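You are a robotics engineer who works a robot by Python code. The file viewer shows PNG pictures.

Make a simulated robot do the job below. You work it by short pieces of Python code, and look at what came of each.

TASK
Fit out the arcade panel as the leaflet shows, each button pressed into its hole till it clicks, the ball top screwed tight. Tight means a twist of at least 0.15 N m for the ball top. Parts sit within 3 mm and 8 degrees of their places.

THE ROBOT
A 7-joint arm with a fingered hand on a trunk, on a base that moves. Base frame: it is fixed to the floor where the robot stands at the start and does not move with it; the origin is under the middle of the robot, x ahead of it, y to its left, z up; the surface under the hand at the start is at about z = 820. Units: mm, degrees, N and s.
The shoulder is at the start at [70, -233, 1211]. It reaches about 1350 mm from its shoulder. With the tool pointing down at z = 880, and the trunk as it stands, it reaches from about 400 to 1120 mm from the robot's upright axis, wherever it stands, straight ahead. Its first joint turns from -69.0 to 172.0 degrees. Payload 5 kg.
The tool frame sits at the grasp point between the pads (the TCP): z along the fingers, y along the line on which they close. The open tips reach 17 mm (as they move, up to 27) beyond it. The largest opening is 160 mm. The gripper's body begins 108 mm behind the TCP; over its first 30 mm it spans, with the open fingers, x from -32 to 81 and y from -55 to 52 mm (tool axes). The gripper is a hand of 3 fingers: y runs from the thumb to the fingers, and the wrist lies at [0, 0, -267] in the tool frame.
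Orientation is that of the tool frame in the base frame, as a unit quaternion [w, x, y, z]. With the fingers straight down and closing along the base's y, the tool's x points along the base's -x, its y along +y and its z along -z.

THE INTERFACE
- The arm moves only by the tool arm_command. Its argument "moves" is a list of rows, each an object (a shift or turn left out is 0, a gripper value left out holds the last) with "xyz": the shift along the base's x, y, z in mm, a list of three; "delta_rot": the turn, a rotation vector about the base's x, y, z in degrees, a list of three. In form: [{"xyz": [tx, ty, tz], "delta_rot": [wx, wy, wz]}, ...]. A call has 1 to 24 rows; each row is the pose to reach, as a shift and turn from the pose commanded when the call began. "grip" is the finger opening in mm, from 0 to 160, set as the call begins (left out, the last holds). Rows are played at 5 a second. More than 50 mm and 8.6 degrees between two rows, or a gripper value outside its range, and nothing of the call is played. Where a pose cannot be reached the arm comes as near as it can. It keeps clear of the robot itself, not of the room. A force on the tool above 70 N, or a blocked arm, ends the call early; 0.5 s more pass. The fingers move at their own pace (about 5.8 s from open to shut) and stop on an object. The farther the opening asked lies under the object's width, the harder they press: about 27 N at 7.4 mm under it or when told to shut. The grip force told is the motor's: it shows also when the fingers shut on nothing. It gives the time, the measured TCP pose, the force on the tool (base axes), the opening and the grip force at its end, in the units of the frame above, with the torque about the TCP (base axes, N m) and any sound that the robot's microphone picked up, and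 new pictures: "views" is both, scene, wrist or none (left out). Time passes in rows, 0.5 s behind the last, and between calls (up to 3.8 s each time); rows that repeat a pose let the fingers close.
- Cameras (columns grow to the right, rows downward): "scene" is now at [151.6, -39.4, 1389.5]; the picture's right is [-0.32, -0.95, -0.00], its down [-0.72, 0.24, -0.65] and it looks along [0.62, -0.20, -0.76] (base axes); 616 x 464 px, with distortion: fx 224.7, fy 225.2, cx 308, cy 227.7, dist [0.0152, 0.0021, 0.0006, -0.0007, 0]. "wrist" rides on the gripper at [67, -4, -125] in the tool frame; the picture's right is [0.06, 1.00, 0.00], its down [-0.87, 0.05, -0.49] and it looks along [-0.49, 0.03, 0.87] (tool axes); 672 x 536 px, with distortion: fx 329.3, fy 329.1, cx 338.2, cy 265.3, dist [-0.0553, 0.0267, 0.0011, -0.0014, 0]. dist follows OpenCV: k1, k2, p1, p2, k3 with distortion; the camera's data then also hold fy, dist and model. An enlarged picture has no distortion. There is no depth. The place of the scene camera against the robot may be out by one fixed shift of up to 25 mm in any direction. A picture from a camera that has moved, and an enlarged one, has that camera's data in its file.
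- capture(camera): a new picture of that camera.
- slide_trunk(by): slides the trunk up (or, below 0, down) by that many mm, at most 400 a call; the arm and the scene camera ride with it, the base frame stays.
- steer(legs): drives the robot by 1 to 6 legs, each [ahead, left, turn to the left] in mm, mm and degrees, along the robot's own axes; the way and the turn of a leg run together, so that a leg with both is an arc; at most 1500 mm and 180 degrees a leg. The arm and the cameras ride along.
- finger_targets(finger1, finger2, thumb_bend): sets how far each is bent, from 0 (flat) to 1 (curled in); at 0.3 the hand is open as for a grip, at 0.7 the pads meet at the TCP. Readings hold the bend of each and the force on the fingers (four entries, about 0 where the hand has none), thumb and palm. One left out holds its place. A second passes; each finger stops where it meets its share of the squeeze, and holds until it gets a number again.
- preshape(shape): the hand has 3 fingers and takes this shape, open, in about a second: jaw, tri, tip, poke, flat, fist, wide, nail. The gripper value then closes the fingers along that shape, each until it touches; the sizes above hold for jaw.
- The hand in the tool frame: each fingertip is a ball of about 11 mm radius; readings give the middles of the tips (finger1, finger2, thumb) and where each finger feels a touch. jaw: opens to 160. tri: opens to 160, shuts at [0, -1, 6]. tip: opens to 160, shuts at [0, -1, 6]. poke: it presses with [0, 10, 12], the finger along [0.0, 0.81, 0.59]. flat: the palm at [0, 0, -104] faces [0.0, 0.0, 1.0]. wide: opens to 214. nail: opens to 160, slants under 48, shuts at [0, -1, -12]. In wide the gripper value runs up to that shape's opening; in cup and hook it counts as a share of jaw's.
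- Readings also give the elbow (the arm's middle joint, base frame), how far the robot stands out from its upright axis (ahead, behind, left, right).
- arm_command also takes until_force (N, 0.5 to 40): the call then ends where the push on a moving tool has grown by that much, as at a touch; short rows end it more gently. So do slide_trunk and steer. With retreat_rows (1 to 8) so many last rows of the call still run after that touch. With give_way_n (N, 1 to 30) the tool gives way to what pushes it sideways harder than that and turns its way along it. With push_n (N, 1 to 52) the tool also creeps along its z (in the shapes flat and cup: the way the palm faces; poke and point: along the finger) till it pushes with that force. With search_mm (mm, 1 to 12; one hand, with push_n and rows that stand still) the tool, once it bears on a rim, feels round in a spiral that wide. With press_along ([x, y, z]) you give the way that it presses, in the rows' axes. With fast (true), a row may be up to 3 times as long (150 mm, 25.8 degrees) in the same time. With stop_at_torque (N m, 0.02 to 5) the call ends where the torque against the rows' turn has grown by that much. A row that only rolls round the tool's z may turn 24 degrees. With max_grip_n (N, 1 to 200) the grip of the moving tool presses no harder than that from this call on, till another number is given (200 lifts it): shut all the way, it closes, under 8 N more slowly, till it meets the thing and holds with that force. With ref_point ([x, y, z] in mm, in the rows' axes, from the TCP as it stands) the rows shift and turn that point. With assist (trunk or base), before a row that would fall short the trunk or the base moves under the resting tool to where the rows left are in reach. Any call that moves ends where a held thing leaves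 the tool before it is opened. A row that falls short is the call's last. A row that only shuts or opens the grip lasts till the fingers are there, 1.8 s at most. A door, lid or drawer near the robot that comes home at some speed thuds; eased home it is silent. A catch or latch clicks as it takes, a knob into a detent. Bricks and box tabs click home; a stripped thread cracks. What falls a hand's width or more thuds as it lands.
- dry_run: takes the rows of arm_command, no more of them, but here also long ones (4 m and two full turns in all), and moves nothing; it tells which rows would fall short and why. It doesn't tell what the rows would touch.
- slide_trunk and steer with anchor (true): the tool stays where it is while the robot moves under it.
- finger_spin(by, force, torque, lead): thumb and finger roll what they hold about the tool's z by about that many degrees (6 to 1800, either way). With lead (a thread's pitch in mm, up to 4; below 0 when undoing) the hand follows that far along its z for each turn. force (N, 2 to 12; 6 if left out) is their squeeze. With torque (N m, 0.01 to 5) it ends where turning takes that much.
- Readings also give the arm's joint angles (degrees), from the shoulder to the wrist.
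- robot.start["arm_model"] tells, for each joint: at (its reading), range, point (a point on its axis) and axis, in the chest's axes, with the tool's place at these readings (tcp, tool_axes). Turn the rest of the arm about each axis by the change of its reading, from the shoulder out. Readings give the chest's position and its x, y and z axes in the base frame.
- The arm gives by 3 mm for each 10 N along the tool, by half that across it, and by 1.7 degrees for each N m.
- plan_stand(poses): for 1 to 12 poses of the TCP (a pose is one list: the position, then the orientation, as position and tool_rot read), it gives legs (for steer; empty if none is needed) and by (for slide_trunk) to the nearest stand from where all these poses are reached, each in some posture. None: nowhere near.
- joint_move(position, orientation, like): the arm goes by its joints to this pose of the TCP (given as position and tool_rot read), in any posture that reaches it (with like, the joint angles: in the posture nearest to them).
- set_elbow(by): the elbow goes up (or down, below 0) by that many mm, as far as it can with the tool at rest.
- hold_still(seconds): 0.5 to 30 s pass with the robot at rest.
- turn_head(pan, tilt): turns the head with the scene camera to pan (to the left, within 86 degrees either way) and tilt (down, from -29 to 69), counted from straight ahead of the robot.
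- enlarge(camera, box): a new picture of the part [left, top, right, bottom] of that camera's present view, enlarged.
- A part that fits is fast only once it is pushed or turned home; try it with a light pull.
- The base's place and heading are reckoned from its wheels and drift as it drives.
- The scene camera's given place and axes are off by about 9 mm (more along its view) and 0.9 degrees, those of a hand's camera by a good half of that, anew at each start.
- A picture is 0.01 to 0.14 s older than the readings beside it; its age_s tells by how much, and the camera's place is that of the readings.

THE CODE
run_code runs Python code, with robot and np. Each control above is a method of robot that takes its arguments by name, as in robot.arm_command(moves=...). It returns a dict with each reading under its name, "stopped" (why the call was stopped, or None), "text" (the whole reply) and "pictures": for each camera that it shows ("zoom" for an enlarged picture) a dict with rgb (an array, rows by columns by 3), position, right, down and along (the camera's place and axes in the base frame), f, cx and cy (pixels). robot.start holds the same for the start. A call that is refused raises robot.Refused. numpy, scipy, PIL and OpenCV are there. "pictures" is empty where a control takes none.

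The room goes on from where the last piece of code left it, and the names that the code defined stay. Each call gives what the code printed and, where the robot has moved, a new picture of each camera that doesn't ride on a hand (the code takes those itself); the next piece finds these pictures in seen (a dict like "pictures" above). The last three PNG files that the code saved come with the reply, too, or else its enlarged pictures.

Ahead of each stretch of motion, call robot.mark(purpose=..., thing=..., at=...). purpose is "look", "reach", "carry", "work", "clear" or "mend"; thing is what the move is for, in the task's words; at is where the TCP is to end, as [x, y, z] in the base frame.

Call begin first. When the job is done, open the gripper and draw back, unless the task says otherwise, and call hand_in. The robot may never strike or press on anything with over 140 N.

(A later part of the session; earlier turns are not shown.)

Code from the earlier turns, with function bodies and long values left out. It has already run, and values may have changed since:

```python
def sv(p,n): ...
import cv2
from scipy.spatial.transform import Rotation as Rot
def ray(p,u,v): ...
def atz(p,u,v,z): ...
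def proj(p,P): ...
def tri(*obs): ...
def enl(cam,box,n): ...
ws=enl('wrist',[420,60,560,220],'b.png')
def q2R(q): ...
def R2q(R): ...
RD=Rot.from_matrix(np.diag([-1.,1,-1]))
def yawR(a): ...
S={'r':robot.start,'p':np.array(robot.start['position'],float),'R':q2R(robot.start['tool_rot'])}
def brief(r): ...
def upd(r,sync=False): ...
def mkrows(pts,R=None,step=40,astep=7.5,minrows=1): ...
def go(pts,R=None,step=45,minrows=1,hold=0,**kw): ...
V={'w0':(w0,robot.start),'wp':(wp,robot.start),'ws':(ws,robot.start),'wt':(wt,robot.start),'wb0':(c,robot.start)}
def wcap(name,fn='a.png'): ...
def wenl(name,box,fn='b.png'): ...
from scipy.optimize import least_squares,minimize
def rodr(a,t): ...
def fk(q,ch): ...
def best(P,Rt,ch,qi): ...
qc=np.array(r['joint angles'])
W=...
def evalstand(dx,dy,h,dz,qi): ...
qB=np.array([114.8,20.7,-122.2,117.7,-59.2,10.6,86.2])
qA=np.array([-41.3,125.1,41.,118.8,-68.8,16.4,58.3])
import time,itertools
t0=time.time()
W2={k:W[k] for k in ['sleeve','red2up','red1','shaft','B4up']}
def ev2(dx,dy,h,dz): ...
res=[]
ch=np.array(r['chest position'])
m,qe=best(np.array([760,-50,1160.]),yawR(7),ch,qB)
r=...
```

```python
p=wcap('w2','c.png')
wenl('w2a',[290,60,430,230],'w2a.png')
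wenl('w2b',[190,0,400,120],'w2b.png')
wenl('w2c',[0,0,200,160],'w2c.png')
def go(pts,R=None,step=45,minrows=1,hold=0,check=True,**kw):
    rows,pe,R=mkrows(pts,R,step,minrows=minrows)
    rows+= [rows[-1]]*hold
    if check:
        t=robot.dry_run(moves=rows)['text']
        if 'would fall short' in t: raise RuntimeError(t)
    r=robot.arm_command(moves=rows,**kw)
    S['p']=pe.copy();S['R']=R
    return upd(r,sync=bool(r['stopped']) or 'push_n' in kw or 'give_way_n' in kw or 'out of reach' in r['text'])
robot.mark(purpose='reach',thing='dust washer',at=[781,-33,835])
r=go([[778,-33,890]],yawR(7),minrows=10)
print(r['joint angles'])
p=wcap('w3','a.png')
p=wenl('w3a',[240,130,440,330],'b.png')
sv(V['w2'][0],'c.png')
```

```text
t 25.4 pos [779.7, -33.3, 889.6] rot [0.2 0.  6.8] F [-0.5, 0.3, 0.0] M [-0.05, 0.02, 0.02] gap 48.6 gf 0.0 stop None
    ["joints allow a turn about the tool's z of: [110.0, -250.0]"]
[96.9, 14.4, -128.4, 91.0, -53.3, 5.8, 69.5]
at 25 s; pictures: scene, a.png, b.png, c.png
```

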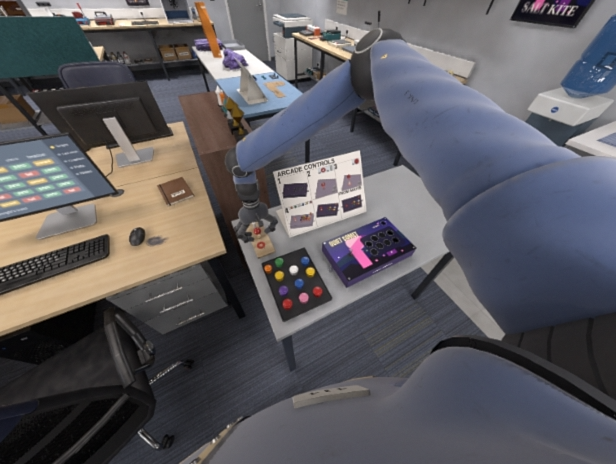

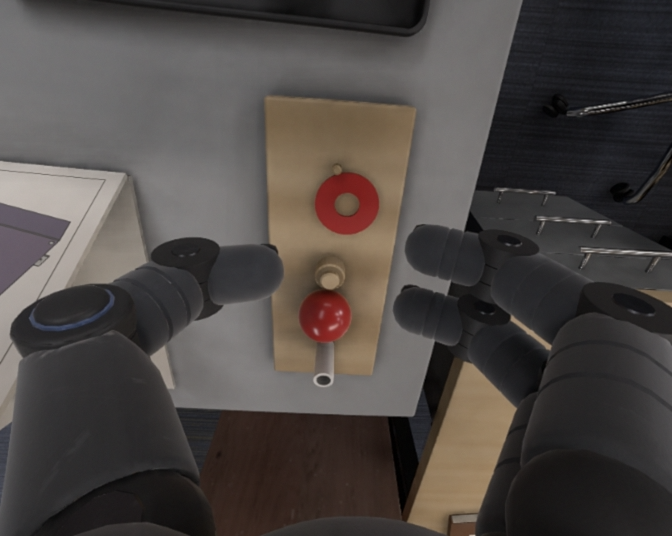

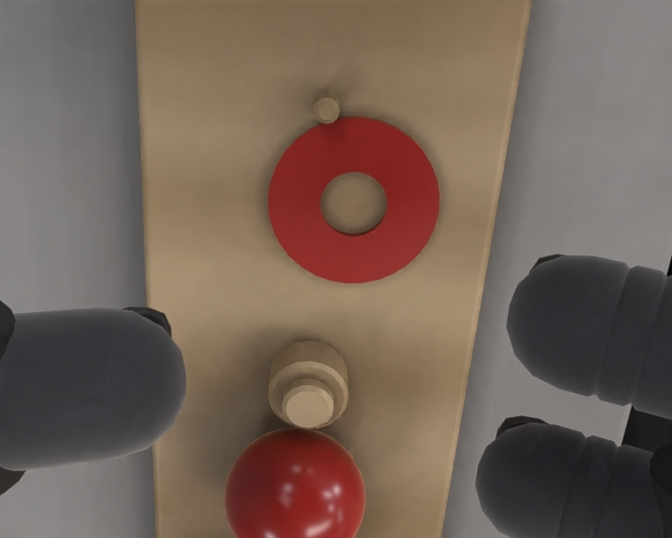

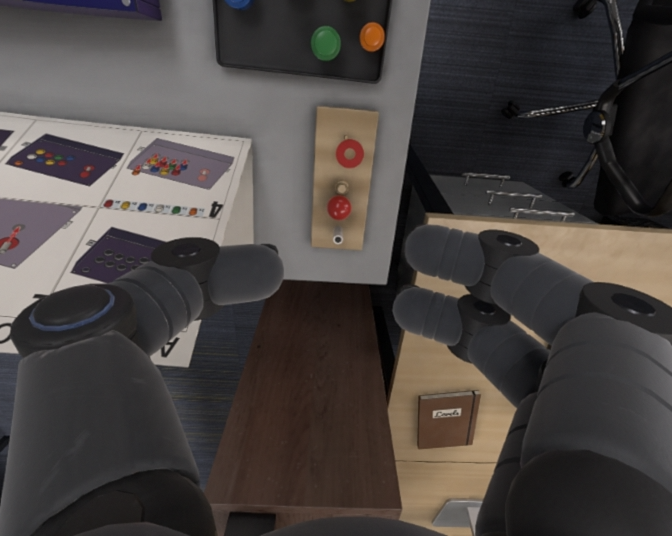

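```python
wenl('w3b',[265,280,390,395],'a.png')
wenl('w3c',[225,210,470,345],'b.png')
sv(V['w2a'][0],'c.png')
```

```text
at 25 s; pictures: a.png, b.png, c.png
```

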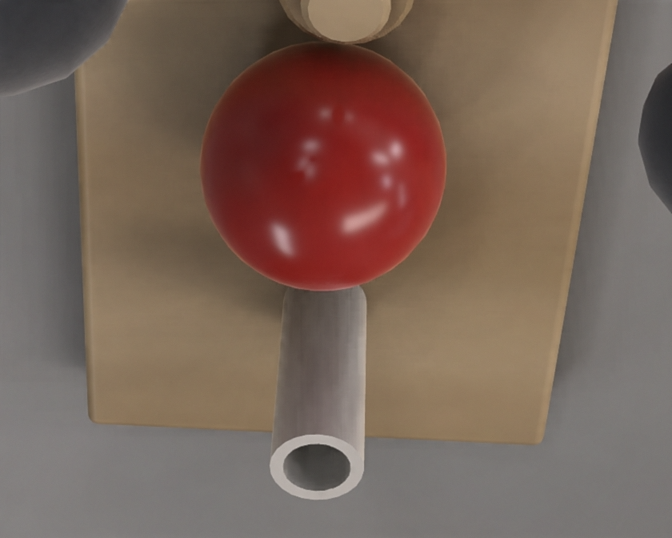

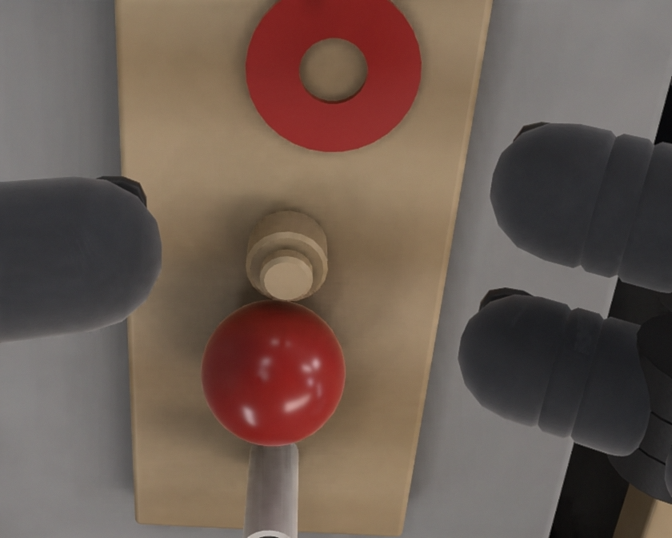

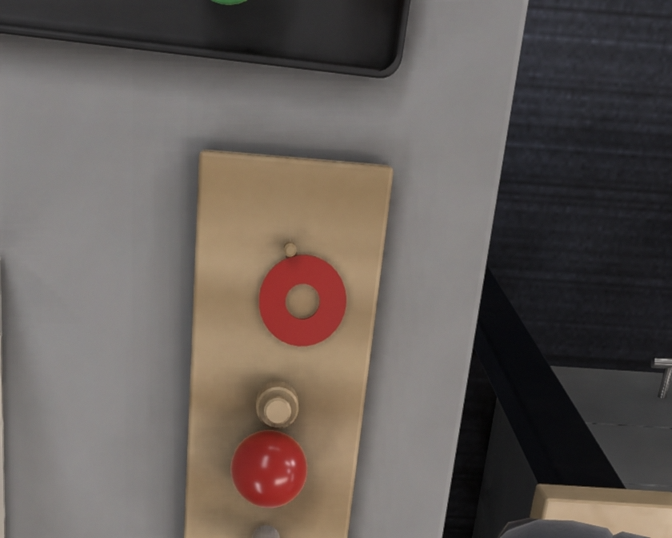

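```python
from scipy.ndimage import map_coordinates,gaussian_filter
def edges(p,pts,nrm,w):
    im=gaussian_filter(p['rgb'].astype(float),(0.8,0.8,0));t=np.arange(-w,w+.01,.25);out=[];st=[]
    for q,n in zip(pts,nrm):
        xy=q+t[:,None]*n
        pr=np.stack([map_coordinates(im[...,c],[xy[:,1],xy[:,0]],order=1,mode='nearest') for c in range(3)],1)
        g=np.linalg.norm(np.gradient(gaussian_filter(pr,(2,0)),axis=0),axis=1);i=g.argmax();out.append(xy[i]);st.append(g[i])
    return np.array(out),np.array(st)
def fitcirc(p,u,v,rpx,z=None,arc=None,w=6,nrm=(0,0,1),draw=None):
    # circle on plane z (or sphere outline if z None); arc = list of (a0,a1) in image degrees; returns centre pixel, radius (mm on plane / rad)
    o,d=ray(p,u,v)
    if z is None: n=d;C=o+d*1000
    else: n=np.array(nrm,float);C=atz(p,u,v,z)
    e1=p['right']-n*(p['right']@n);e1/=np.linalg.norm(e1);e2=np.cross(n,e1);e2*=np.sign(e2@p['down'])
    def bp(q):
        o,d=ray(p,*q);return o+d*((C-o)@n)/(d@n)
    rad=np.linalg.norm(bp((u+rpx,v))-C)
    a=np.radians(np.concatenate([np.arange(a0,a1,4) for a0,a1 in (arc or [(0,360)])]))
    for ww in (w,max(2.5,w/2)):
        dirs=np.cos(a)[:,None]*e1+np.sin(a)[:,None]*e2
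        q=proj(p,C+rad*dirs);nn=proj(p,C+rad*1.01*dirs)-q;nn/=np.linalg.norm(nn,axis=1)[:,None]
        E,st=edges(p,q,nn,ww);X=np.array([bp(e) for e in E])-C;xy=np.c_[X@e1,X@e2]
        s=least_squares(lambda x:np.hypot(xy[:,0]-x[0],xy[:,1]-x[1])-x[2],[0,0,rad],loss='cauchy',f_scale=0.5*rad/rpx)
        C=C+s.x[0]*e1+s.x[1]*e2;rad=s.x[2]
    if draw is not None:
        aa=np.linspace(0,2*np.pi,60)
        for q in proj(p,C+rad*(np.cos(aa)[:,None]*e1+np.sin(aa)[:,None]*e2)): cv2.circle(draw,(int(round(q[0])),int(round(q[1]))),0,(0,255,0),-1)
    uv=proj(p,C)[0]
    return round(uv[0],2),round(uv[1],2),round(rad,2),round(float(np.median(np.abs(s.fun))*rpx/rad),2)
OB=[]
def ob(view,name,u,v,sig=1.): OB.append((view,name,u,v,sig))
def obc(view,name,u,v,rpx,z=None,**k):
    f=fitcirc(V[view][0],u,v,rpx,z,**k);print(view,name,[float(x) for x in f]);ob(view,name,f[0],f[1]);return f
obc('w3a','washer',354,199,85,834);obc('w2a','washer',303,300,44,834);obc('wb0','washer',406,330,105,834,arc=[(-30,130)],w=14)
OB.pop();ob('wb0','washer',405.5,333)
print(fitcirc(V['w3a'][0],353,204,33,834))
ob('w3a','peg',326.5,110.5);ob('w2a','peg',291,249);ob('wb0','peg',438.5,244.5)
obc('w3a','stand',309,406,23,852,w=3);ob('w2a','stand',277.5,410.5)
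obc('w3b','ball',324,166,122);obc('w2a','ball',269,469,37)
obc('w3b','sleeve',317,467,46,865,w=4);print(fitcirc(V['w3b'][0],317,467,33,865,w=4))
obc('w2','sleeve',338,239.5,5,865,w=1.5);ob('w1','sleeve',417,339.5,2)
obc('w2','green',325.5,43,15,850,w=3);obc('w1','green',419,90,21,850,w=3)
obc('w1','orange',489,78,18,850,w=3,arc=[(-90,90)]);obc('w2','orange',373,36,12,850,w=3)
ob('w1','scrFL',125,48);ob('ws','scrFL',426.5,464.5)
TIPS=[]
for i,(u,v,rp,arc) in enumerate([(561,194,70,[(100,220),(250,275)]),(523,358,64,[(100,225)]),(86,253,75,[(-25,80)])]):
    f=fitcirc(V['w3c'][0],u,v,rp,None,arc=arc);r=V['w3c'][1]
    Pw=np.array(r['position'])+q2R(r['tool_rot']).apply(r['fingertips'][i]);print(f,proj(V['w3c'][0],Pw),np.linalg.norm(Pw-V['w3c'][0]['position'])*f[2]/1000)
    TIPS.append(('w3c',i,f[0],f[1]))
for nme in dict.fromkeys(o[1] for o in OB): print(nme,*tri(*[(V[o[0]][0],o[2],o[3]) for o in OB if o[1]==nme]))
for k in ['w0','w1','w2','w3']:
    p,r=V[k];Ri=q2R(r['tool_rot']).inv();print(k,Ri.apply(p['position']-r['position']),Ri.apply(p['along'])*1000,Ri.apply(p['right'])*1000)
```

```text
w3a washer [353.32, 204.03, 18.55, 0.22]
w2a washer [302.03, 301.04, 18.85, 0.21]
wb0 washer [405.35, 332.95, 18.9, 0.18]
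(np.float64(353.29), np.float64(204.36), np.float64(7.22), 0.03)
w3a stand [307.64, 406.44, 5.61, 0.3]
w3b ball [324.0, 164.59, 79.49, 0.58]
w2a ball [268.51, 468.6, 36.1, 0.2]
w3b sleeve [316.32, 467.16, 6.61, 0.27]
(np.float64(316.32), np.float64(467.22), np.float64(4.73), 0.03)
w2 sleeve [337.92, 239.64, 4.37, 0.18]
w2 green [325.42, 43.21, 16.64, 0.03]
w1 green [418.19, 90.76, 16.38, 0.02]
w1 orange [487.16, 79.38, 13.53, 0.13]
w2 orange [371.64, 36.68, 13.75, 0.03]
(np.float64(560.35), np.float64(191.37), np.float64(74.09), 0.42) [[567.1 179.3]] 9.694543284852124
(np.float64(523.18), np.float64(356.06), np.float64(68.95), 0.24) [[531.1 347. ]] 10.025480841952003
(np.float64(82.27), np.float64(250.29), np.float64(84.65), 0.27) [[ 75.1 250.7]] 11.464242190716227
washer [776.  -31.  830.5] [1.1, 1.7, 2.7]
peg [755.7 -40.4 835.5] [0.9, 2.0, 2.8]
stand [819.1 -32.9 845.7] [0.0, 0.0]
ball [846.5 -31.5 844.5] [0.2, 0.2]
sleeve [887.5 -25.3 861. ] [0.4, 0.1, 0.5]
green [658.1 -83.5 848.5] [0.6, 0.6]
orange [642.  -33.9 847. ] [0.8, 0.8]
scrFL [ 664.5 -284.2  874.1] [2.0, 2.0]
w0 [  67.5   -5.  -124.7] [-490.3   31.   871. ] [ 61.7 998.1  -0.7]
w1 [  66.5   -4.1 -123.7] [-489.2   31.7  871.6] [ 61.7 998.1  -1.8]
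w2 [  65.3   -6.4 -125.3] [-491.8   32.1  870.2] [ 63.5 997.9  -1. ]
w3 [  67.4   -5.6 -125.8] [-489.    29.2  871.8] [ 62.6 998.1   1.7]
at 25 s; pictures: none, as the robot has not moved
```

```python
CAL={'x':np.zeros(6)}
def camR(p):
    return Rot.from_matrix(np.c_[p['right'],p['down'],p['along']])
def cor(p,x=None,e=None):
    x=CAL['x'] if x is None else x
    R=camR(p);pos=p['position']+R.apply(x[:3]);R=R*Rot.from_rotvec(x[3:6],degrees=True)
    if e is not None: pos=pos+e[:3];R=Rot.from_rotvec(e[3:],degrees=True)*R
    M=R.as_matrix();q=dict(p);q.update(position=pos,right=M[:,0],down=M[:,1],along=M[:,2]);return q
def mount():
    seen_={};
    for p,r in V.values():
        Ri=q2R(r['tool_rot']).inv();seen_[r['t']]=(Ri.apply(p['position']-r['position']),Ri*camR(p))
    return np.mean([s[0] for s in seen_.values()],0),Rot.concatenate([s[1] for s in seen_.values()]).mean()
def toolpose(p):
    t,R=mount();Rt=camR(p)*R.inv();return p['position']-Rt.apply(t),Rt
PRI=[]
def BA(sp=0.4,sr=0.08,verbose=True):
    names=[n for n in dict.fromkeys(o[1] for o in OB) if len({V[o[0]][1]['t'] for o in OB if o[1]==n})>1]
    O=[o for o in OB if o[1] in names]
    ts=list(dict.fromkeys(V[o[0]][1]['t'] for o in O))
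    X0=np.array([tri(*[(V[o[0]][0],o[2],o[3]) for o in O if o[1]==n])[0] for n in names])
    Rs=Rot.concatenate([camR(V[o[0]][0]) for o in O]);Ps=np.array([V[o[0]][0]['position'] for o in O])
    D=np.array([camR(V[o[0]][0]).inv().apply(ray(V[o[0]][0],o[2],o[3])[1]) for o in O])
    sg=np.array([np.hypot(o[4]*0.6/V[o[0]][0]['f'],0.0004) for o in O]);ni=[names.index(o[1]) for o in O];ti=[ts.index(V[o[0]][1]['t']) for o in O]
    mt,mR=mount()
    TD=np.array([camR(V[t[0]][0]).inv().apply(ray(V[t[0]][0],t[2],t[3])[1]) for t in TIPS]);TP=np.array([mR.inv().apply(np.array(V[t[0]][1]['fingertips'][t[1]])-mt) for t in TIPS])
    def res(x):
        c=x[:6];E=x[6:6+6*len(ts)].reshape(-1,6);X=x[6+6*len(ts):].reshape(-1,3);dR=Rot.from_rotvec(c[3:],degrees=True)
        o=Ps+Rs.apply(c[:3])+E[ti,:3];d=(Rot.from_rotvec(E[ti,3:],degrees=True)*Rs*dR).apply(D)
        v=X[ni]-o;v/=np.linalg.norm(v,axis=1)[:,None]
        rt=np.cross(TP-c[:3],dR.apply(TD))/0.7
        pr=[(X[names.index(n)][a]-val)/s for n,a,val,s in PRI if n in names]
        return np.r_[((v-d)/sg[:,None]).ravel(),rt.ravel(),c[:3]/[3,3,5],c[3:]/0.5,(E[:,:3]/sp).ravel(),(E[:,3:]/sr).ravel(),pr]
    s=least_squares(res,np.r_[CAL['x'],np.zeros(6*len(ts)),X0.ravel()],loss='soft_l1',f_scale=2)
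    CAL['x']=s.x[:6];sd=np.sqrt(np.diag(np.linalg.inv(s.jac.T@s.jac)))
    PTS=dict(zip(names,s.x[6+6*len(ts):].reshape(-1,3)))
    if verbose:
        print('cal',np.round(s.x[:6],2).tolist(),'sd',np.round(sd[:6],2).tolist(),'cost',round(s.cost,1),len(O))
        for n,e in zip(names,sd[6+6*len(ts):].reshape(-1,3)): print('  ',n,PTS[n],e)
        e=np.linalg.norm(s.fun[:3*len(O)].reshape(-1,3),axis=1);print('bad',[(o[:2],round(x,1)) for o,x in zip(O,e) if x>2.5])
        print('pose err',np.round(s.x[6:6+6*len(ts)].reshape(-1,6),2).tolist())
    return PTS
PTS=BA()
for k in ['w0','w1','w2','w3']: print(k,toolpose(V[k][0])[0],V[k][1]['position'])
```

```text
cal [-0.92, -1.74, -4.33, -0.16, 0.19, -0.5] sd [0.6, 0.59, 1.62, 0.18, 0.17, 0.15] cost 4.3 19
   washer [771.7 -31.8 834.1] [1.3 0.7 2.7]
   peg [751.6 -41.5 839. ] [1.2 0.7 2.6]
   stand [817.5 -33.4 846.4] [1.4 0.8 2.2]
   ball [844.8 -31.7 845.8] [1.4 0.8 2. ]
   sleeve [884.9 -25.3 864.2] [2.  0.9 2.2]
   green [655.7 -85.5 851.4] [1.2 1.  4.6]
   orange [639.3 -36.2 850.1] [1.2 1.3 4.1]
   scrFL [ 661.7 -285.4  877.3] [1.2 1.1 1.8]
bad []
pose err [[-0.1, 0.0, -0.03, 0.0, 0.01, -0.01], [0.01, 0.05, -0.04, 0.02, 0.0, 0.02], [-0.04, -0.0, -0.01, -0.0, 0.01, -0.02], [0.13, -0.06, 0.08, -0.01, -0.03, 0.01]]
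w0 [ 632.7 -491.1 1104.7] [633.5, -491.4, 1104.9]
w1 [ 728.7 -133.2  999.7] [728.7, -134.5, 1000.9]
w2 [ 760.8  -50.5 1160.2] [759.1, -49.7, 1159.7]
w3 [778.9 -34.  890.4] [779.7, -33.3, 889.6]
at 25 s; pictures: none, as the robot has not moved
```

```python
S['p']=toolpose(V['w3'][0])[0]
r=go([[773.5,-32,860],[772.5,-31.8,837]],yawR(7),minrows=5)
p=wcap('w4','a.png');print(toolpose(p)[0])
p=wenl('w4a',[235,190,455,370],'b.png');print(toolpose(p)[0])
p=wenl('w4b',[240,330,400,490],'c.png');print(toolpose(p)[0])
```

```text
t 26.7 pos [771.3, -31.4, 837.2] rot [0.2 0.  6.8] F [-0.1, -0.7, 0.0] M [0.02, 0.03, -0.02] gap 48.6 gf 0.0 stop None
    ["joints allow a turn about the tool's z of: [120.0, -250.0]"]
[771.9 -29.6 836.1]
[771.9 -29.6 836.1]
[771.9 -29.6 836.1]
at 27 s; pictures: scene, a.png, b.png, c.png
```

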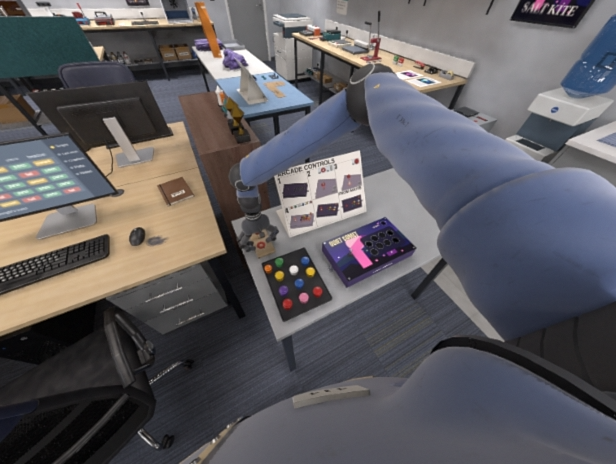

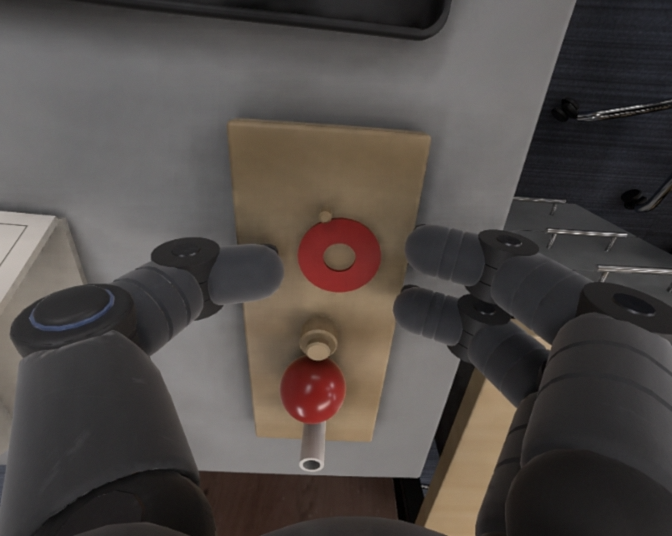

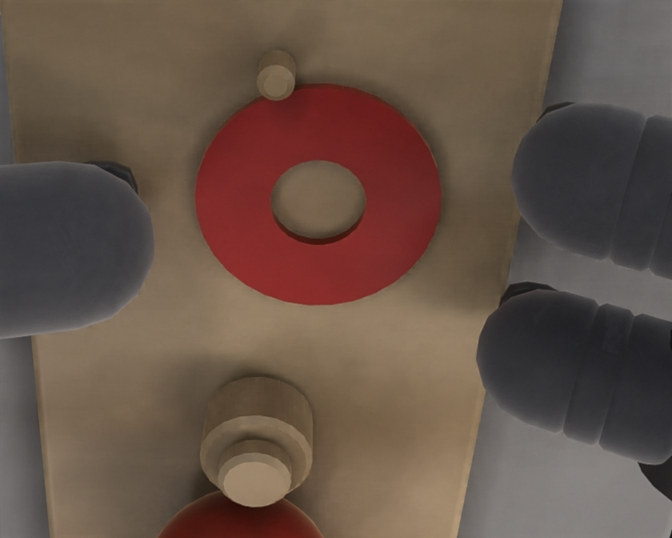

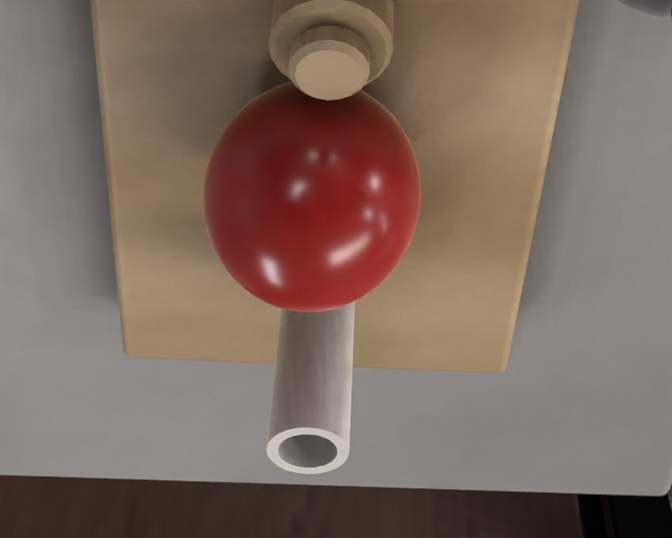

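```python
obc('w4a','washer',318,200,122,833);obc('w4b','ball',313,193,107);obc('w4b','sleeve',308,451,41,864,w=4);obc('w4a','stand',255,481,32,847,w=3);ob('w4a','peg',276.5,82.5)
PTS=BA(0.7,0.12)
def tcam(p):
    # camera in the tool frame (calibrated), free of pose noise
    t,R=mount();M=R.as_matrix();q=dict(p);q.update(position=t,right=M[:,0],down=M[:,1],along=M[:,2]);return cor(q)
q=tcam(V['w4a'][0])
for z in (2,4,6):
    f=fitcirc(q,318,200,122,z);print(z,f,atz(q,f[0],f[1],z))
print('nails',atz(q,137,192,0),atz(q,538,117,0),atz(q,501,300,0),'edge',atz(q,500,300,6),atz(q,555,50,6))
```

```text
w4a washer [317.85, 202.95, 18.28, 0.19]
w4b ball [312.06, 191.91, 93.3, 0.43]
w4b sleeve [307.4, 450.65, 6.49, 0.17]
w4a stand [254.72, 480.2, 5.67, 0.15]
cal [-1.44, -1.8, -4.64, -0.16, 0.24, -0.47] sd [0.64, 0.65, 1.63, 0.22, 0.19, 0.2] cost 5.9 24
   washer [771.7 -31.4 833.6] [1.4 0.8 2.6]
   peg [751.7 -41.1 838.6] [1.3 0.8 2.6]
   stand [817.4 -33.1 846.4] [1.4 0.8 1.9]
   ball [844.9 -31.4 845.5] [1.5 0.9 1.9]
   sleeve [885.9 -24.9 863.3] [1.7 0.9 1.9]
   green [655.5 -85.3 849.7] [1.3 1.1 5.3]
   orange [639.  -35.8 848.9] [1.3 1.4 4.6]
   scrFL [ 661.4 -285.8  877.4] [1.3 1.2 2. ]
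bad []
pose err [[0.02, 0.6, -0.25, 0.04, 0.03, -0.02], [0.07, 0.21, -0.08, 0.05, -0.01, 0.04], [-0.09, -0.05, -0.09, -0.03, 0.03, -0.02], [0.16, -0.09, 0.21, -0.0, -0.03, 0.01], [-0.16, -0.69, 0.22, -0.03, -0.02, -0.0]]
2 (np.float64(317.75), np.float64(203.05), np.float64(18.61), 0.19) [ 0.6 -1.1  2. ]
4 (np.float64(317.75), np.float64(203.05), np.float64(18.9), 0.19) [-0.5 -1.   4. ]
6 (np.float64(317.75), np.float64(203.05), np.float64(19.19), 0.19) [-1.5 -0.9  6. ]
nails [  1.6 -28.    0. ] [17.8 29.1 -0. ] [-13.6  29.    0. ] edge [-17.5  30.5   6. ] [25.8 31.2  6. ]
at 27 s; pictures: none, as the robot has not moved
```

```python
Z={'xyz':[0,0,0]}
def still(n,**kw):
    r=robot.arm_command(moves=[Z]*n,**kw);return upd(r,sync=bool(r['stopped']) or 'push_n' in kw or 'give_way_n' in kw)
r=still(4,grip=44,push_n=3);print(r['fingertips'],r['finger forces'])
r=still(8,grip=0,push_n=3,max_grip_n=5);print(r['fingertips'],r['finger forces'])
p=wenl('w5a',[235,190,455,370],'b.png')
```

```text
t 27.9 pos [773.0, -30.0, 832.6] rot [0.2 0.  6.8] F [0.1, -0.4, -0.3] M [0.01, -0.01, 0.01] gap 42.5 gf 0.0 stop None
    ['mean force: [0.41, -0.05, 0.31]', "joints allow a turn about the tool's z of: [120.0, -250.0]"]
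[[15.2, 33.3, -11.0], [-15.4, 33.3, -10.6], [0.0, -34.7, -13.1]] [0.0, 0.0, 0.0, 0.0, 0.0, 0.0]
t 31.7 pos [771.9, -30.7, 831.7] rot [0.2 0.  6.8] F [-0.8, 0.3, 3.5] M [0.03, -0.02, -0.02] gap 0.0 gf 4.6 stop None
    ['mean force: [-0.47, -0.06, 2.4]', 'touch: [[12.2, 1.3, -7.4], -, -]', "joints allow a turn about the tool's z of: [120.0, -250.0]"]
[[15.1, 4.1, -12.6], [-16.3, 3.6, -12.5], [-0.5, -9.0, -14.3]] [1.9, 0.0, 0.0, 0.0, 0.0, 0.1]
at 32 s; pictures: scene, b.png
```

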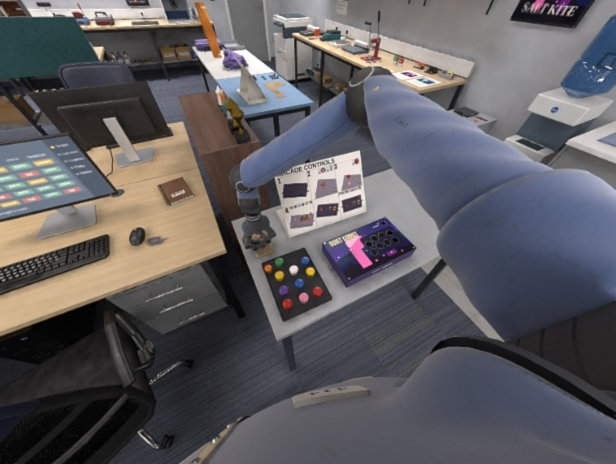

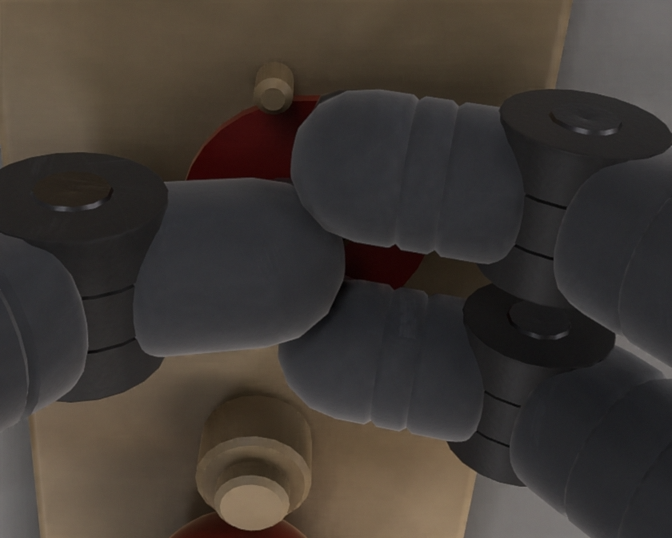

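```python
robot.mark(purpose='mend',thing='dust washer',at=[772,-31,828])
def rel(d,n=1,hold=0,**kw):
    d=np.array(d,float);rows=[{'xyz':[float(x) for x in d*(i+1)/n]} for i in range(n)];rows+=[rows[-1]]*hold
    r=robot.arm_command(moves=rows,**kw);S['p']=S['p']+d
    return upd(r,sync=bool(r['stopped']) or 'push_n' in kw or 'give_way_n' in kw)
r=rel([0,0,4],hold=7,grip=44,max_grip_n=20);print(r['fingertips'])
r=rel([0,0,-12],n=8,until_force=2.5);print(r['fingertips'],r['finger forces'])
p=wenl('w5a',[235,190,455,370],'b.png')
```

```text
t 33.4 pos [771.6, -29.9, 834.8] rot [0.2 0.  6.8] F [-0.2, 0.0, 0.0] M [-0.02, -0.01, 0.04] gap 42.6 gf 0.2 stop None
    ['mean force: [0.09, 0.2, -0.09]', "joints allow a turn about the tool's z of: [120.0, -250.0]"]
[[15.3, 31.8, -11.5], [-14.5, 31.4, -12.0], [-0.6, -35.0, -13.9]]
t 34.8 pos [771.7, -31.2, 831.0] rot [0.2 0.  6.8] F [-0.8, -0.6, 0.5] M [0.06, 0.0, -0.01] gap 43.2 gf 0.1 stop stopped in row 5: the force on the tool changed by as much as was asked; the commanded pose now lies on the row's line, as far along as the tool got
    ["joints allow a turn about the tool's z of: [120.0, -250.0]", "stopped in row 5: the force on the tool changed by as much as was asked; the commanded pose now lies on the row's line, as far along as the tool got"]
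[[15.3, 31.8, -11.5], [-14.5, 31.4, -12.0], [-0.6, -35.0, -13.9]] [0.0, 0.1, 0.0, 0.0, 0.0, 0.0]
at 35 s; pictures: scene, b.png
```

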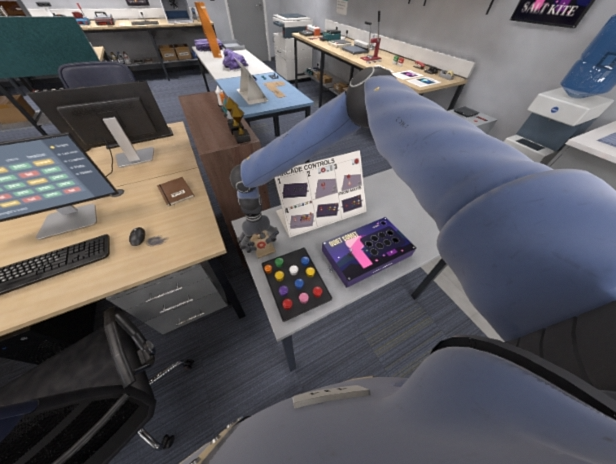

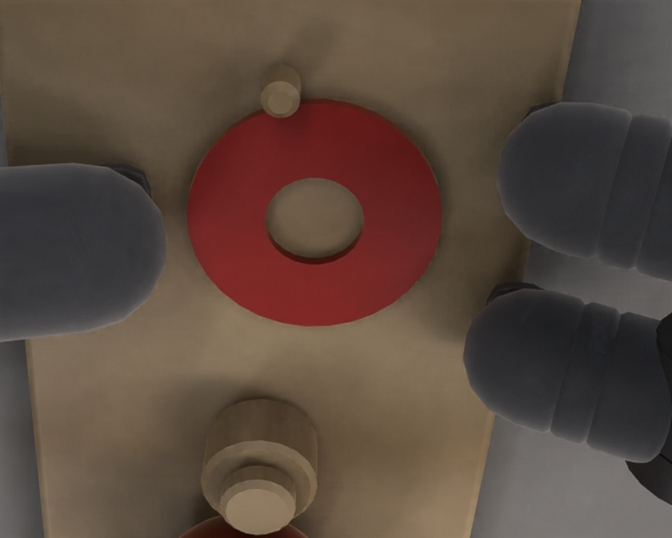

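```python
def washer_tool(p,u,v,rp,R=19.0,arc=None):
    q=tcam(p);f=fitcirc(q,u,v,rp,0,arc=arc,w=8);o=q['position'];C=atz(q,f[0],f[1],0);return o+(C-o)*R/f[2],f
print(washer_tool(p,314,212,126))
r=still(7,push_n=4);print(r['fingertips'],r['finger forces'])
p=wenl('w5a',[235,190,455,370],'b.png');print(washer_tool(p,314,216,127),toolpose(p)[0])
```

```text
(array([ 0.4, -1.8, -2.8]), (np.float64(314.06), np.float64(219.69), np.float64(19.42), 0.79))
t 36.7 pos [772.1, -30.8, 830.6] rot [0.2 0.  6.9] F [-1.2, -1.5, 4.8] M [0.11, 0.0, 0.08] gap 43.2 gf 0.1 stop None
    ['mean force: [-0.62, 0.2, 3.65]', 'touch: [[15.9, 26.4, -1.2], [-14.9, 27.2, -0.2], -]', "joints allow a turn about the tool's z of: [120.0, -250.0]"]
[[15.3, 31.8, -11.5], [-14.5, 31.4, -12.0], [-0.6, -35.0, -13.9]] [2.0, 1.9, 0.1, 0.1, 0.0, 0.0]
(array([-0.6, -1.9, -1.5]), (np.float64(310.99), np.float64(220.63), np.float64(19.23), 0.27)) [772.7 -30.4 830.3]
at 37 s; pictures: scene, b.png
```

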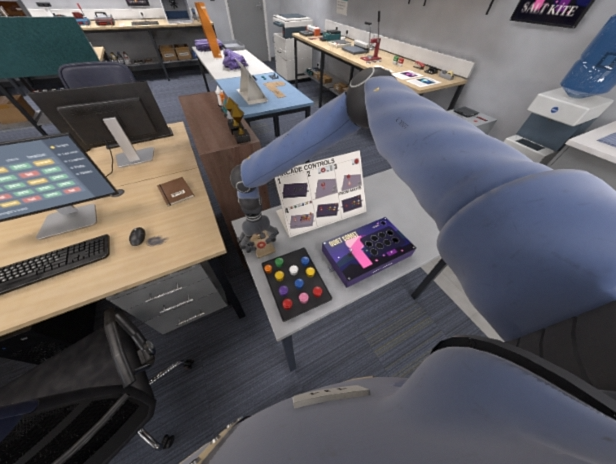

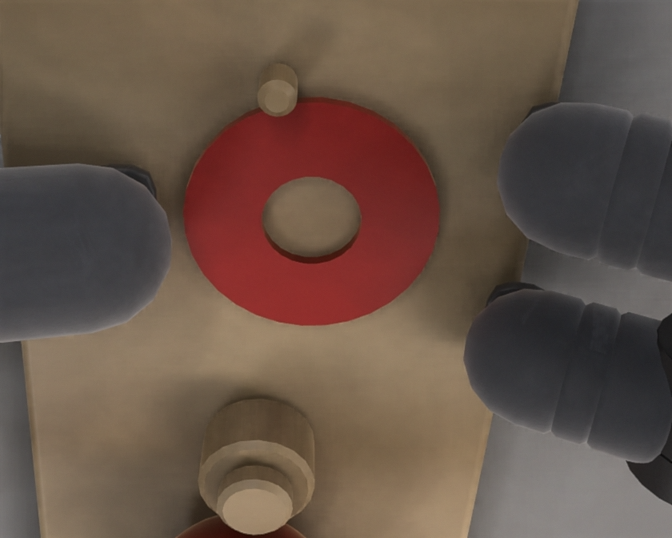

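```python
robot.mark(purpose='reach',thing='dust washer',at=[772,-31,830])
r=still(6,grip=0,push_n=4,max_grip_n=6);print(r['fingertips'],r['finger forces'])
p=wenl('w5a',[235,190,455,370],'b.png')
```

```text
t 39.1 pos [772.0, -32.3, 831.0] rot [ 0.  -0.1  6.7] F [-0.8, -1.1, 3.8] M [-0.04, -0.02, -0.04] gap 26.1 gf 6.0 stop None
    ['mean force: [-0.09, -0.21, 3.9]', 'touch: [[9.3, 16.3, -1.9], [-9.6, 15.8, -2.7], [1.5, -21.0, -1.8]]', "joints allow a turn about the tool's z of: [120.0, -250.0]"]
[[14.5, 22.8, -12.2], [-14.8, 22.0, -12.6], [0.9, -26.4, -13.5]] [4.0, 3.7, 0.0, 0.0, 8.6, 0.0]
at 39 s; pictures: scene, b.png
```

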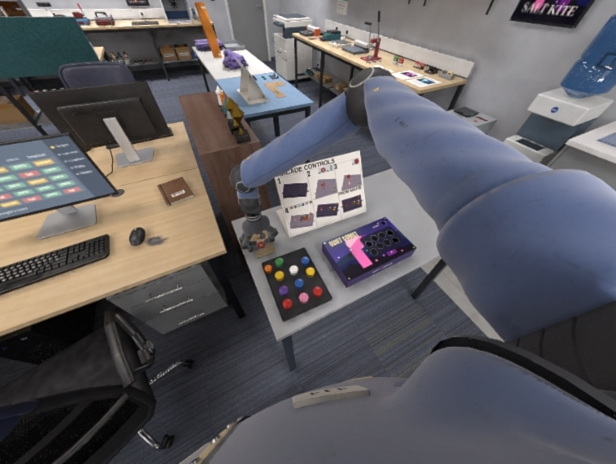

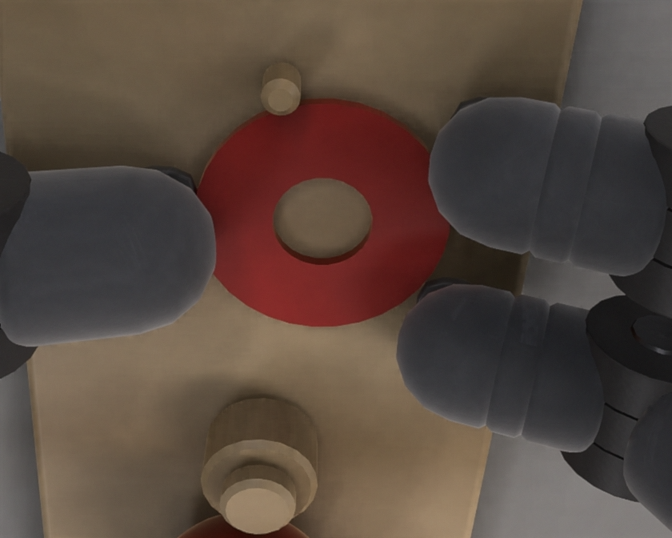

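```python
SH=atz(cor(ws),285,163.5,877.4);print(SH, atz(cor(ws),342.5,174,919))
robot.mark(purpose='carry',thing='dust washer',at=[float(SH[0]),float(SH[1]),880])
r=rel([0,0,32],n=4);print(r['fingertips'],r['finger forces'])
p=wenl('w6a',[235,190,455,370],'b.png');print(washer_tool(p,323,221,48,R=7.4))
```

```text
[ 573.6 -360.5  877.4] [ 573.6 -360.6  919. ]
t 40.2 pos [771.6, -30.9, 860.4] rot [ 0.1 -0.1  6.8] F [-0.3, -0.7, 0.1] M [-0.01, -0.06, -0.03] gap 16.4 gf 0.1 stop stopped in row 4: the held thing left the tool; the commanded pose is now the measured one
    ["joints allow a turn about the tool's z of: [110.0, -250.0]", 'stopped in row 4: the held thing left the tool; the commanded pose is now the measured one']
[[14.7, 18.2, -12.2], [-14.8, 16.7, -13.0], [-0.5, -20.9, -12.6]] [0.0, 0.0, 0.0, 0.1, 0.1, 0.0]
(array([-5.1,  0.6,  7.5]), (np.float64(324.96), np.float64(219.08), np.float64(6.99), 2.0))
at 40 s; pictures: scene, b.png
```

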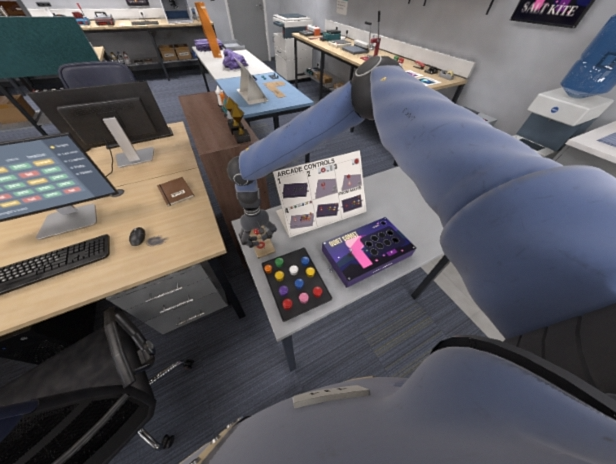

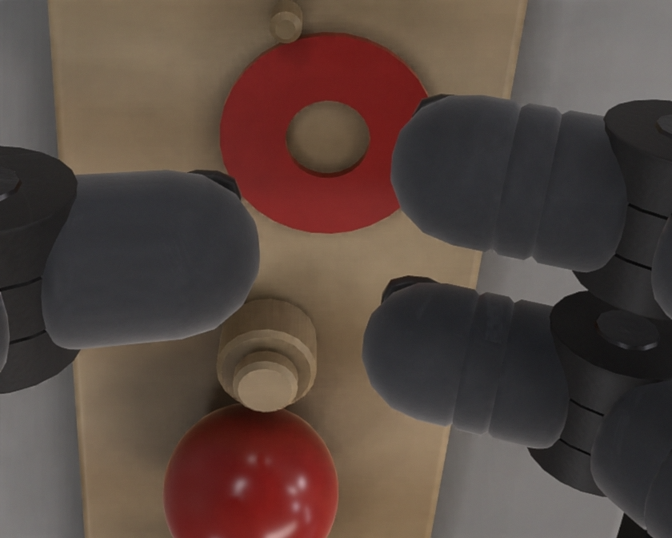

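```python
p=wenl('n1',[255,225,325,280],'a.png')
p=wenl('n2',[350,210,420,300],'b.png')
sc=seen['scene'];uv=proj(sc,S['p']+[8,0,8])[0];print(uv)
p=enl('scene',[int(uv[0]-18),int(uv[1]-16),int(uv[0]+18),int(uv[1]+12)],'c.png')
q=tcam(V['w5a'][0])
a=atz(q,323,265,-2.5);print(a)
for z in (-1,-0.5,0,0.5): print(z,proj(q,[a[0],a[1],z]))
```

```text
[261.1 240.6]
[-7.6  0.4 -2.5]
-1 [[322.9 259.8]]
-0.5 [[322.9 258.1]]
0 [[322.9 256.4]]
0.5 [[322.9 254.7]]
at 41 s; pictures: a.png, b.png, c.png
```

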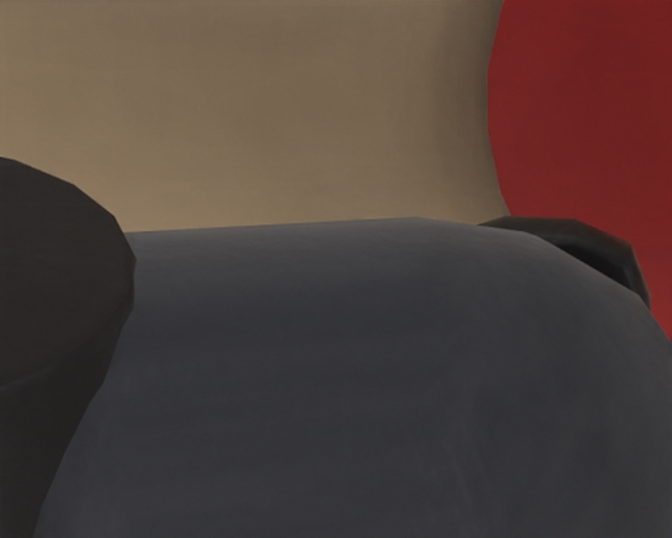

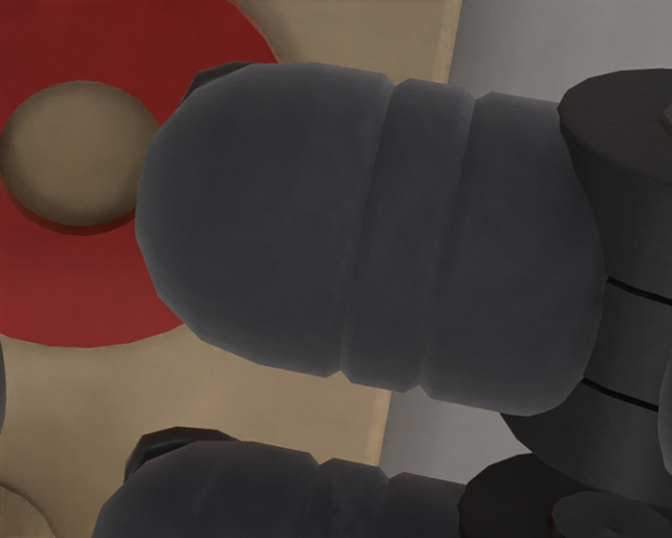

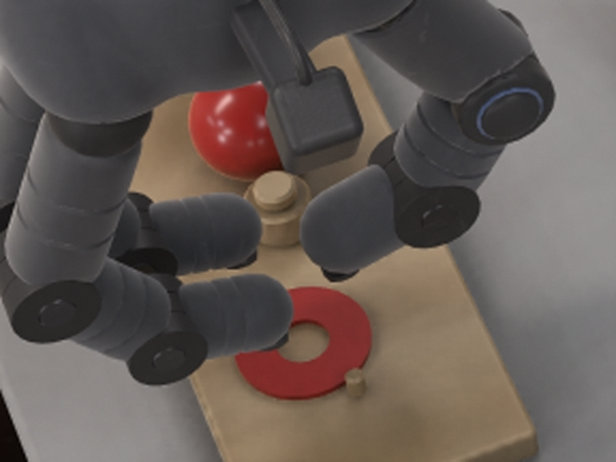

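```python
robot.mark(purpose='mend',thing='dust washer',at=[772,-30,830])
def tiltR(yaw,tx,ty=0): return Rot.from_euler('z',yaw,degrees=True)*Rot.from_rotvec([tx,ty,0],degrees=True)*RD
S['p']=(S['p']+toolpose(V['n1'][0])[0])/2;S['R']=q2R(S['r']['tool_rot'])
w,f=washer_tool(V['w6a'][0],327,132,107,arc=[(60,320)]);print(w,f)
Pw=S['p']+S['R'].apply(w);print(Pw)
r=go([[Pw[0],Pw[1]+0.5,832]],tiltR(6.8,1.3),minrows=6,grip=35,max_grip_n=20)
r=still(7,push_n=6);print(r['fingertips'],r['finger forces'])
p=wenl('w5a',[235,190,455,370],'b.png');print(washer_tool(p,320,216,127),toolpose(p)[0])
```

```text
[ 0.4  0.9 26.5] (np.float64(328.26), np.float64(138.19), np.float64(15.74), 0.5)
[771.2 -30.2 833.8]
t 42.3 pos [771.9, -29.2, 832.4] rot [1.4 0.2 6.7] F [0.1, 0.1, 0.0] M [-0.01, 0.01, 0.03] gap 34.4 gf 0.0 stop None
    ["joints allow a turn about the tool's z of: [120.0, -250.0]"]
t 43.9 pos [773.4, -30.8, 831.3] rot [1.1 0.1 6.7] F [-2.4, -1.6, 6.4] M [-0.16, -0.03, 0.0] gap 35.3 gf 0.0 stop None
    ['mean force: [-1.2, -0.84, 4.7]', 'touch: [-, [-18.0, 21.8, -0.4], [0.1, -30.2, -1.6]]', "joints allow a turn about the tool's z of: [120.0, -250.0]"]
[[15.3, 28.5, -12.5], [-14.9, 27.8, -12.1], [0.0, -30.0, -12.9]] [0.3, 0.4, 0.1, 0.1, 5.3, 0.0]
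(array([-0.7, -0.1, -1.9]), (np.float64(323.69), np.float64(224.97), np.float64(19.29), 0.38)) [772.6 -30.6 830.4]
at 44 s; pictures: scene, b.png
```

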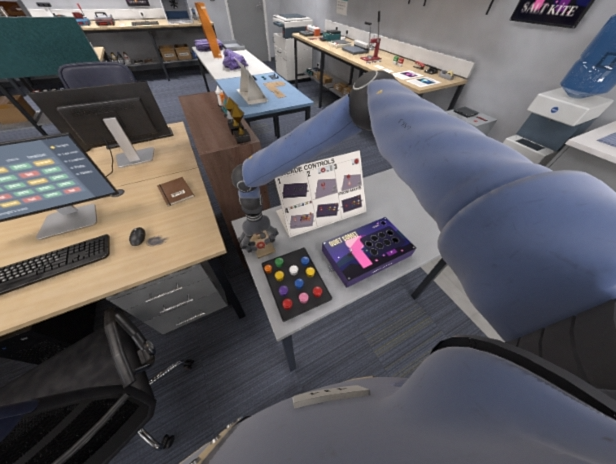

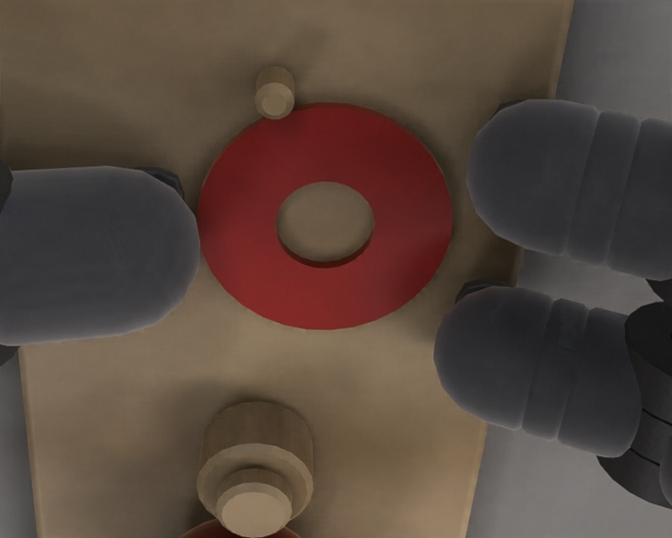

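```python
r=still(5,grip=0,push_n=6,max_grip_n=7);print(r['fingertips'],r['finger forces'])
p=wenl('w5b',[235,190,455,370],'b.png');print(washer_tool(p,324,225,49,R=7.4),toolpose(p)[0])
p=wenl('w5c',[275,225,385,300],'a.png')
```

```text
t 45.7 pos [771.3, -30.6, 830.6] rot [1.1 0.1 6.7] F [0.3, -2.8, 5.5] M [-0.13, -0.03, 0.01] gap 26.8 gf 6.9 stop None
    ['mean force: [1.0, -1.88, 4.99]', 'touch: [[10.2, 16.3, -2.1], [-10.0, 15.8, -1.6], [2.1, -23.0, -2.8]]', "joints allow a turn about the tool's z of: [120.0, -250.0]"]
[[15.0, 22.3, -12.1], [-15.1, 22.5, -12.0], [-0.5, -26.4, -13.8]] [3.0, 3.4, 0.0, 0.1, 9.7, 0.0]
(array([-0.7, -0.3, -2.4]), (np.float64(323.07), np.float64(226.3), np.float64(7.54), 0.25)) [772.2 -30.8 829.9]
at 46 s; pictures: scene, b.png, a.png
```

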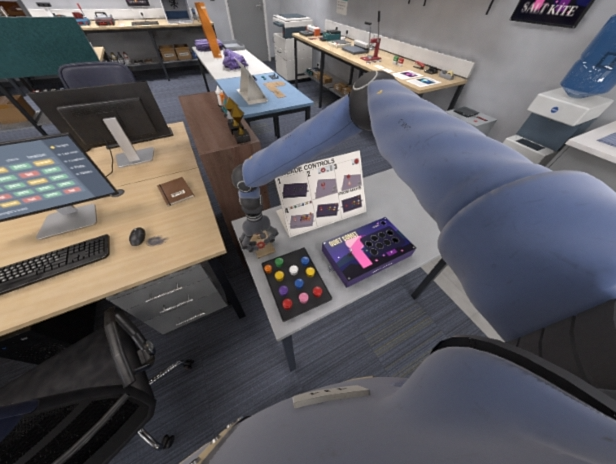

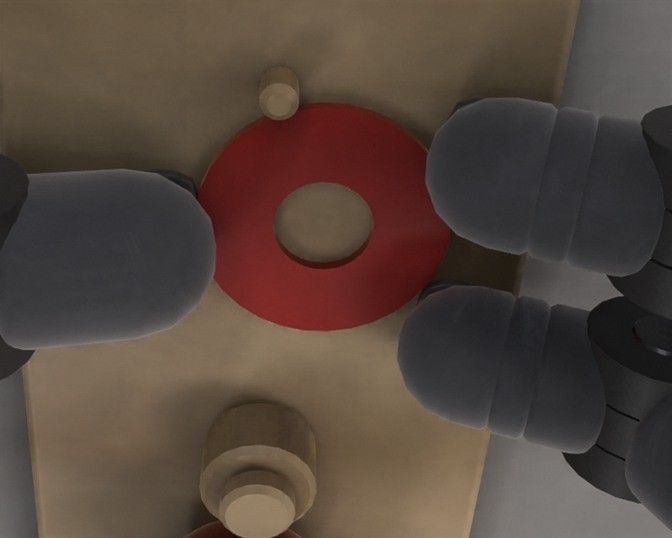

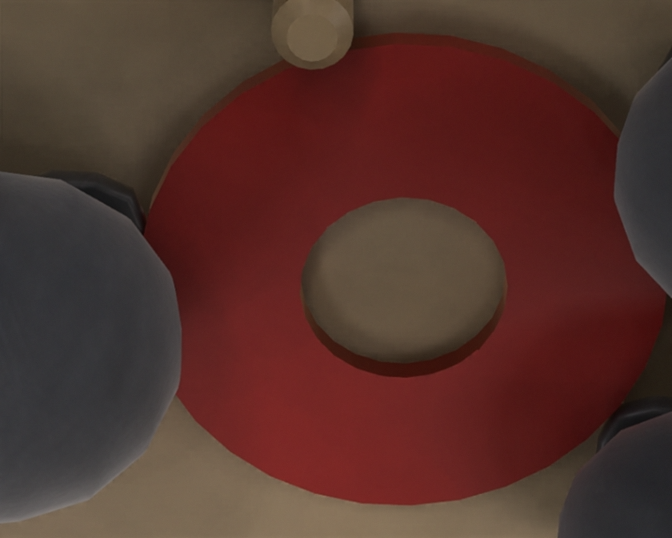

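```python
robot.mark(purpose='carry',thing='dust washer',at=[float(SH[0]),float(SH[1]),880])
r=rel([0,0,5],n=4);print(r['fingertips'],r['finger forces'])
p=wenl('w5c',[275,225,385,300],'a.png')
```

```text
t 46.7 pos [771.8, -30.5, 832.8] rot [1.4 0.2 6.7] F [0.2, 0.2, -0.6] M [0.01, 0.01, 0.01] gap 25.6 gf 6.3 stop None
    ['touch: [[9.1, 16.4, -1.8], [-9.5, 15.8, -1.4], [3.4, -19.1, -1.4]]', "joints allow a turn about the tool's z of: [120.0, -250.0]"]
[[15.0, 22.3, -12.1], [-15.1, 22.5, -12.0], [-0.6, -27.0, -13.0]] [2.7, 3.0, 0.1, 0.0, 5.3, 0.1]
at 47 s; pictures: scene, a.png
```

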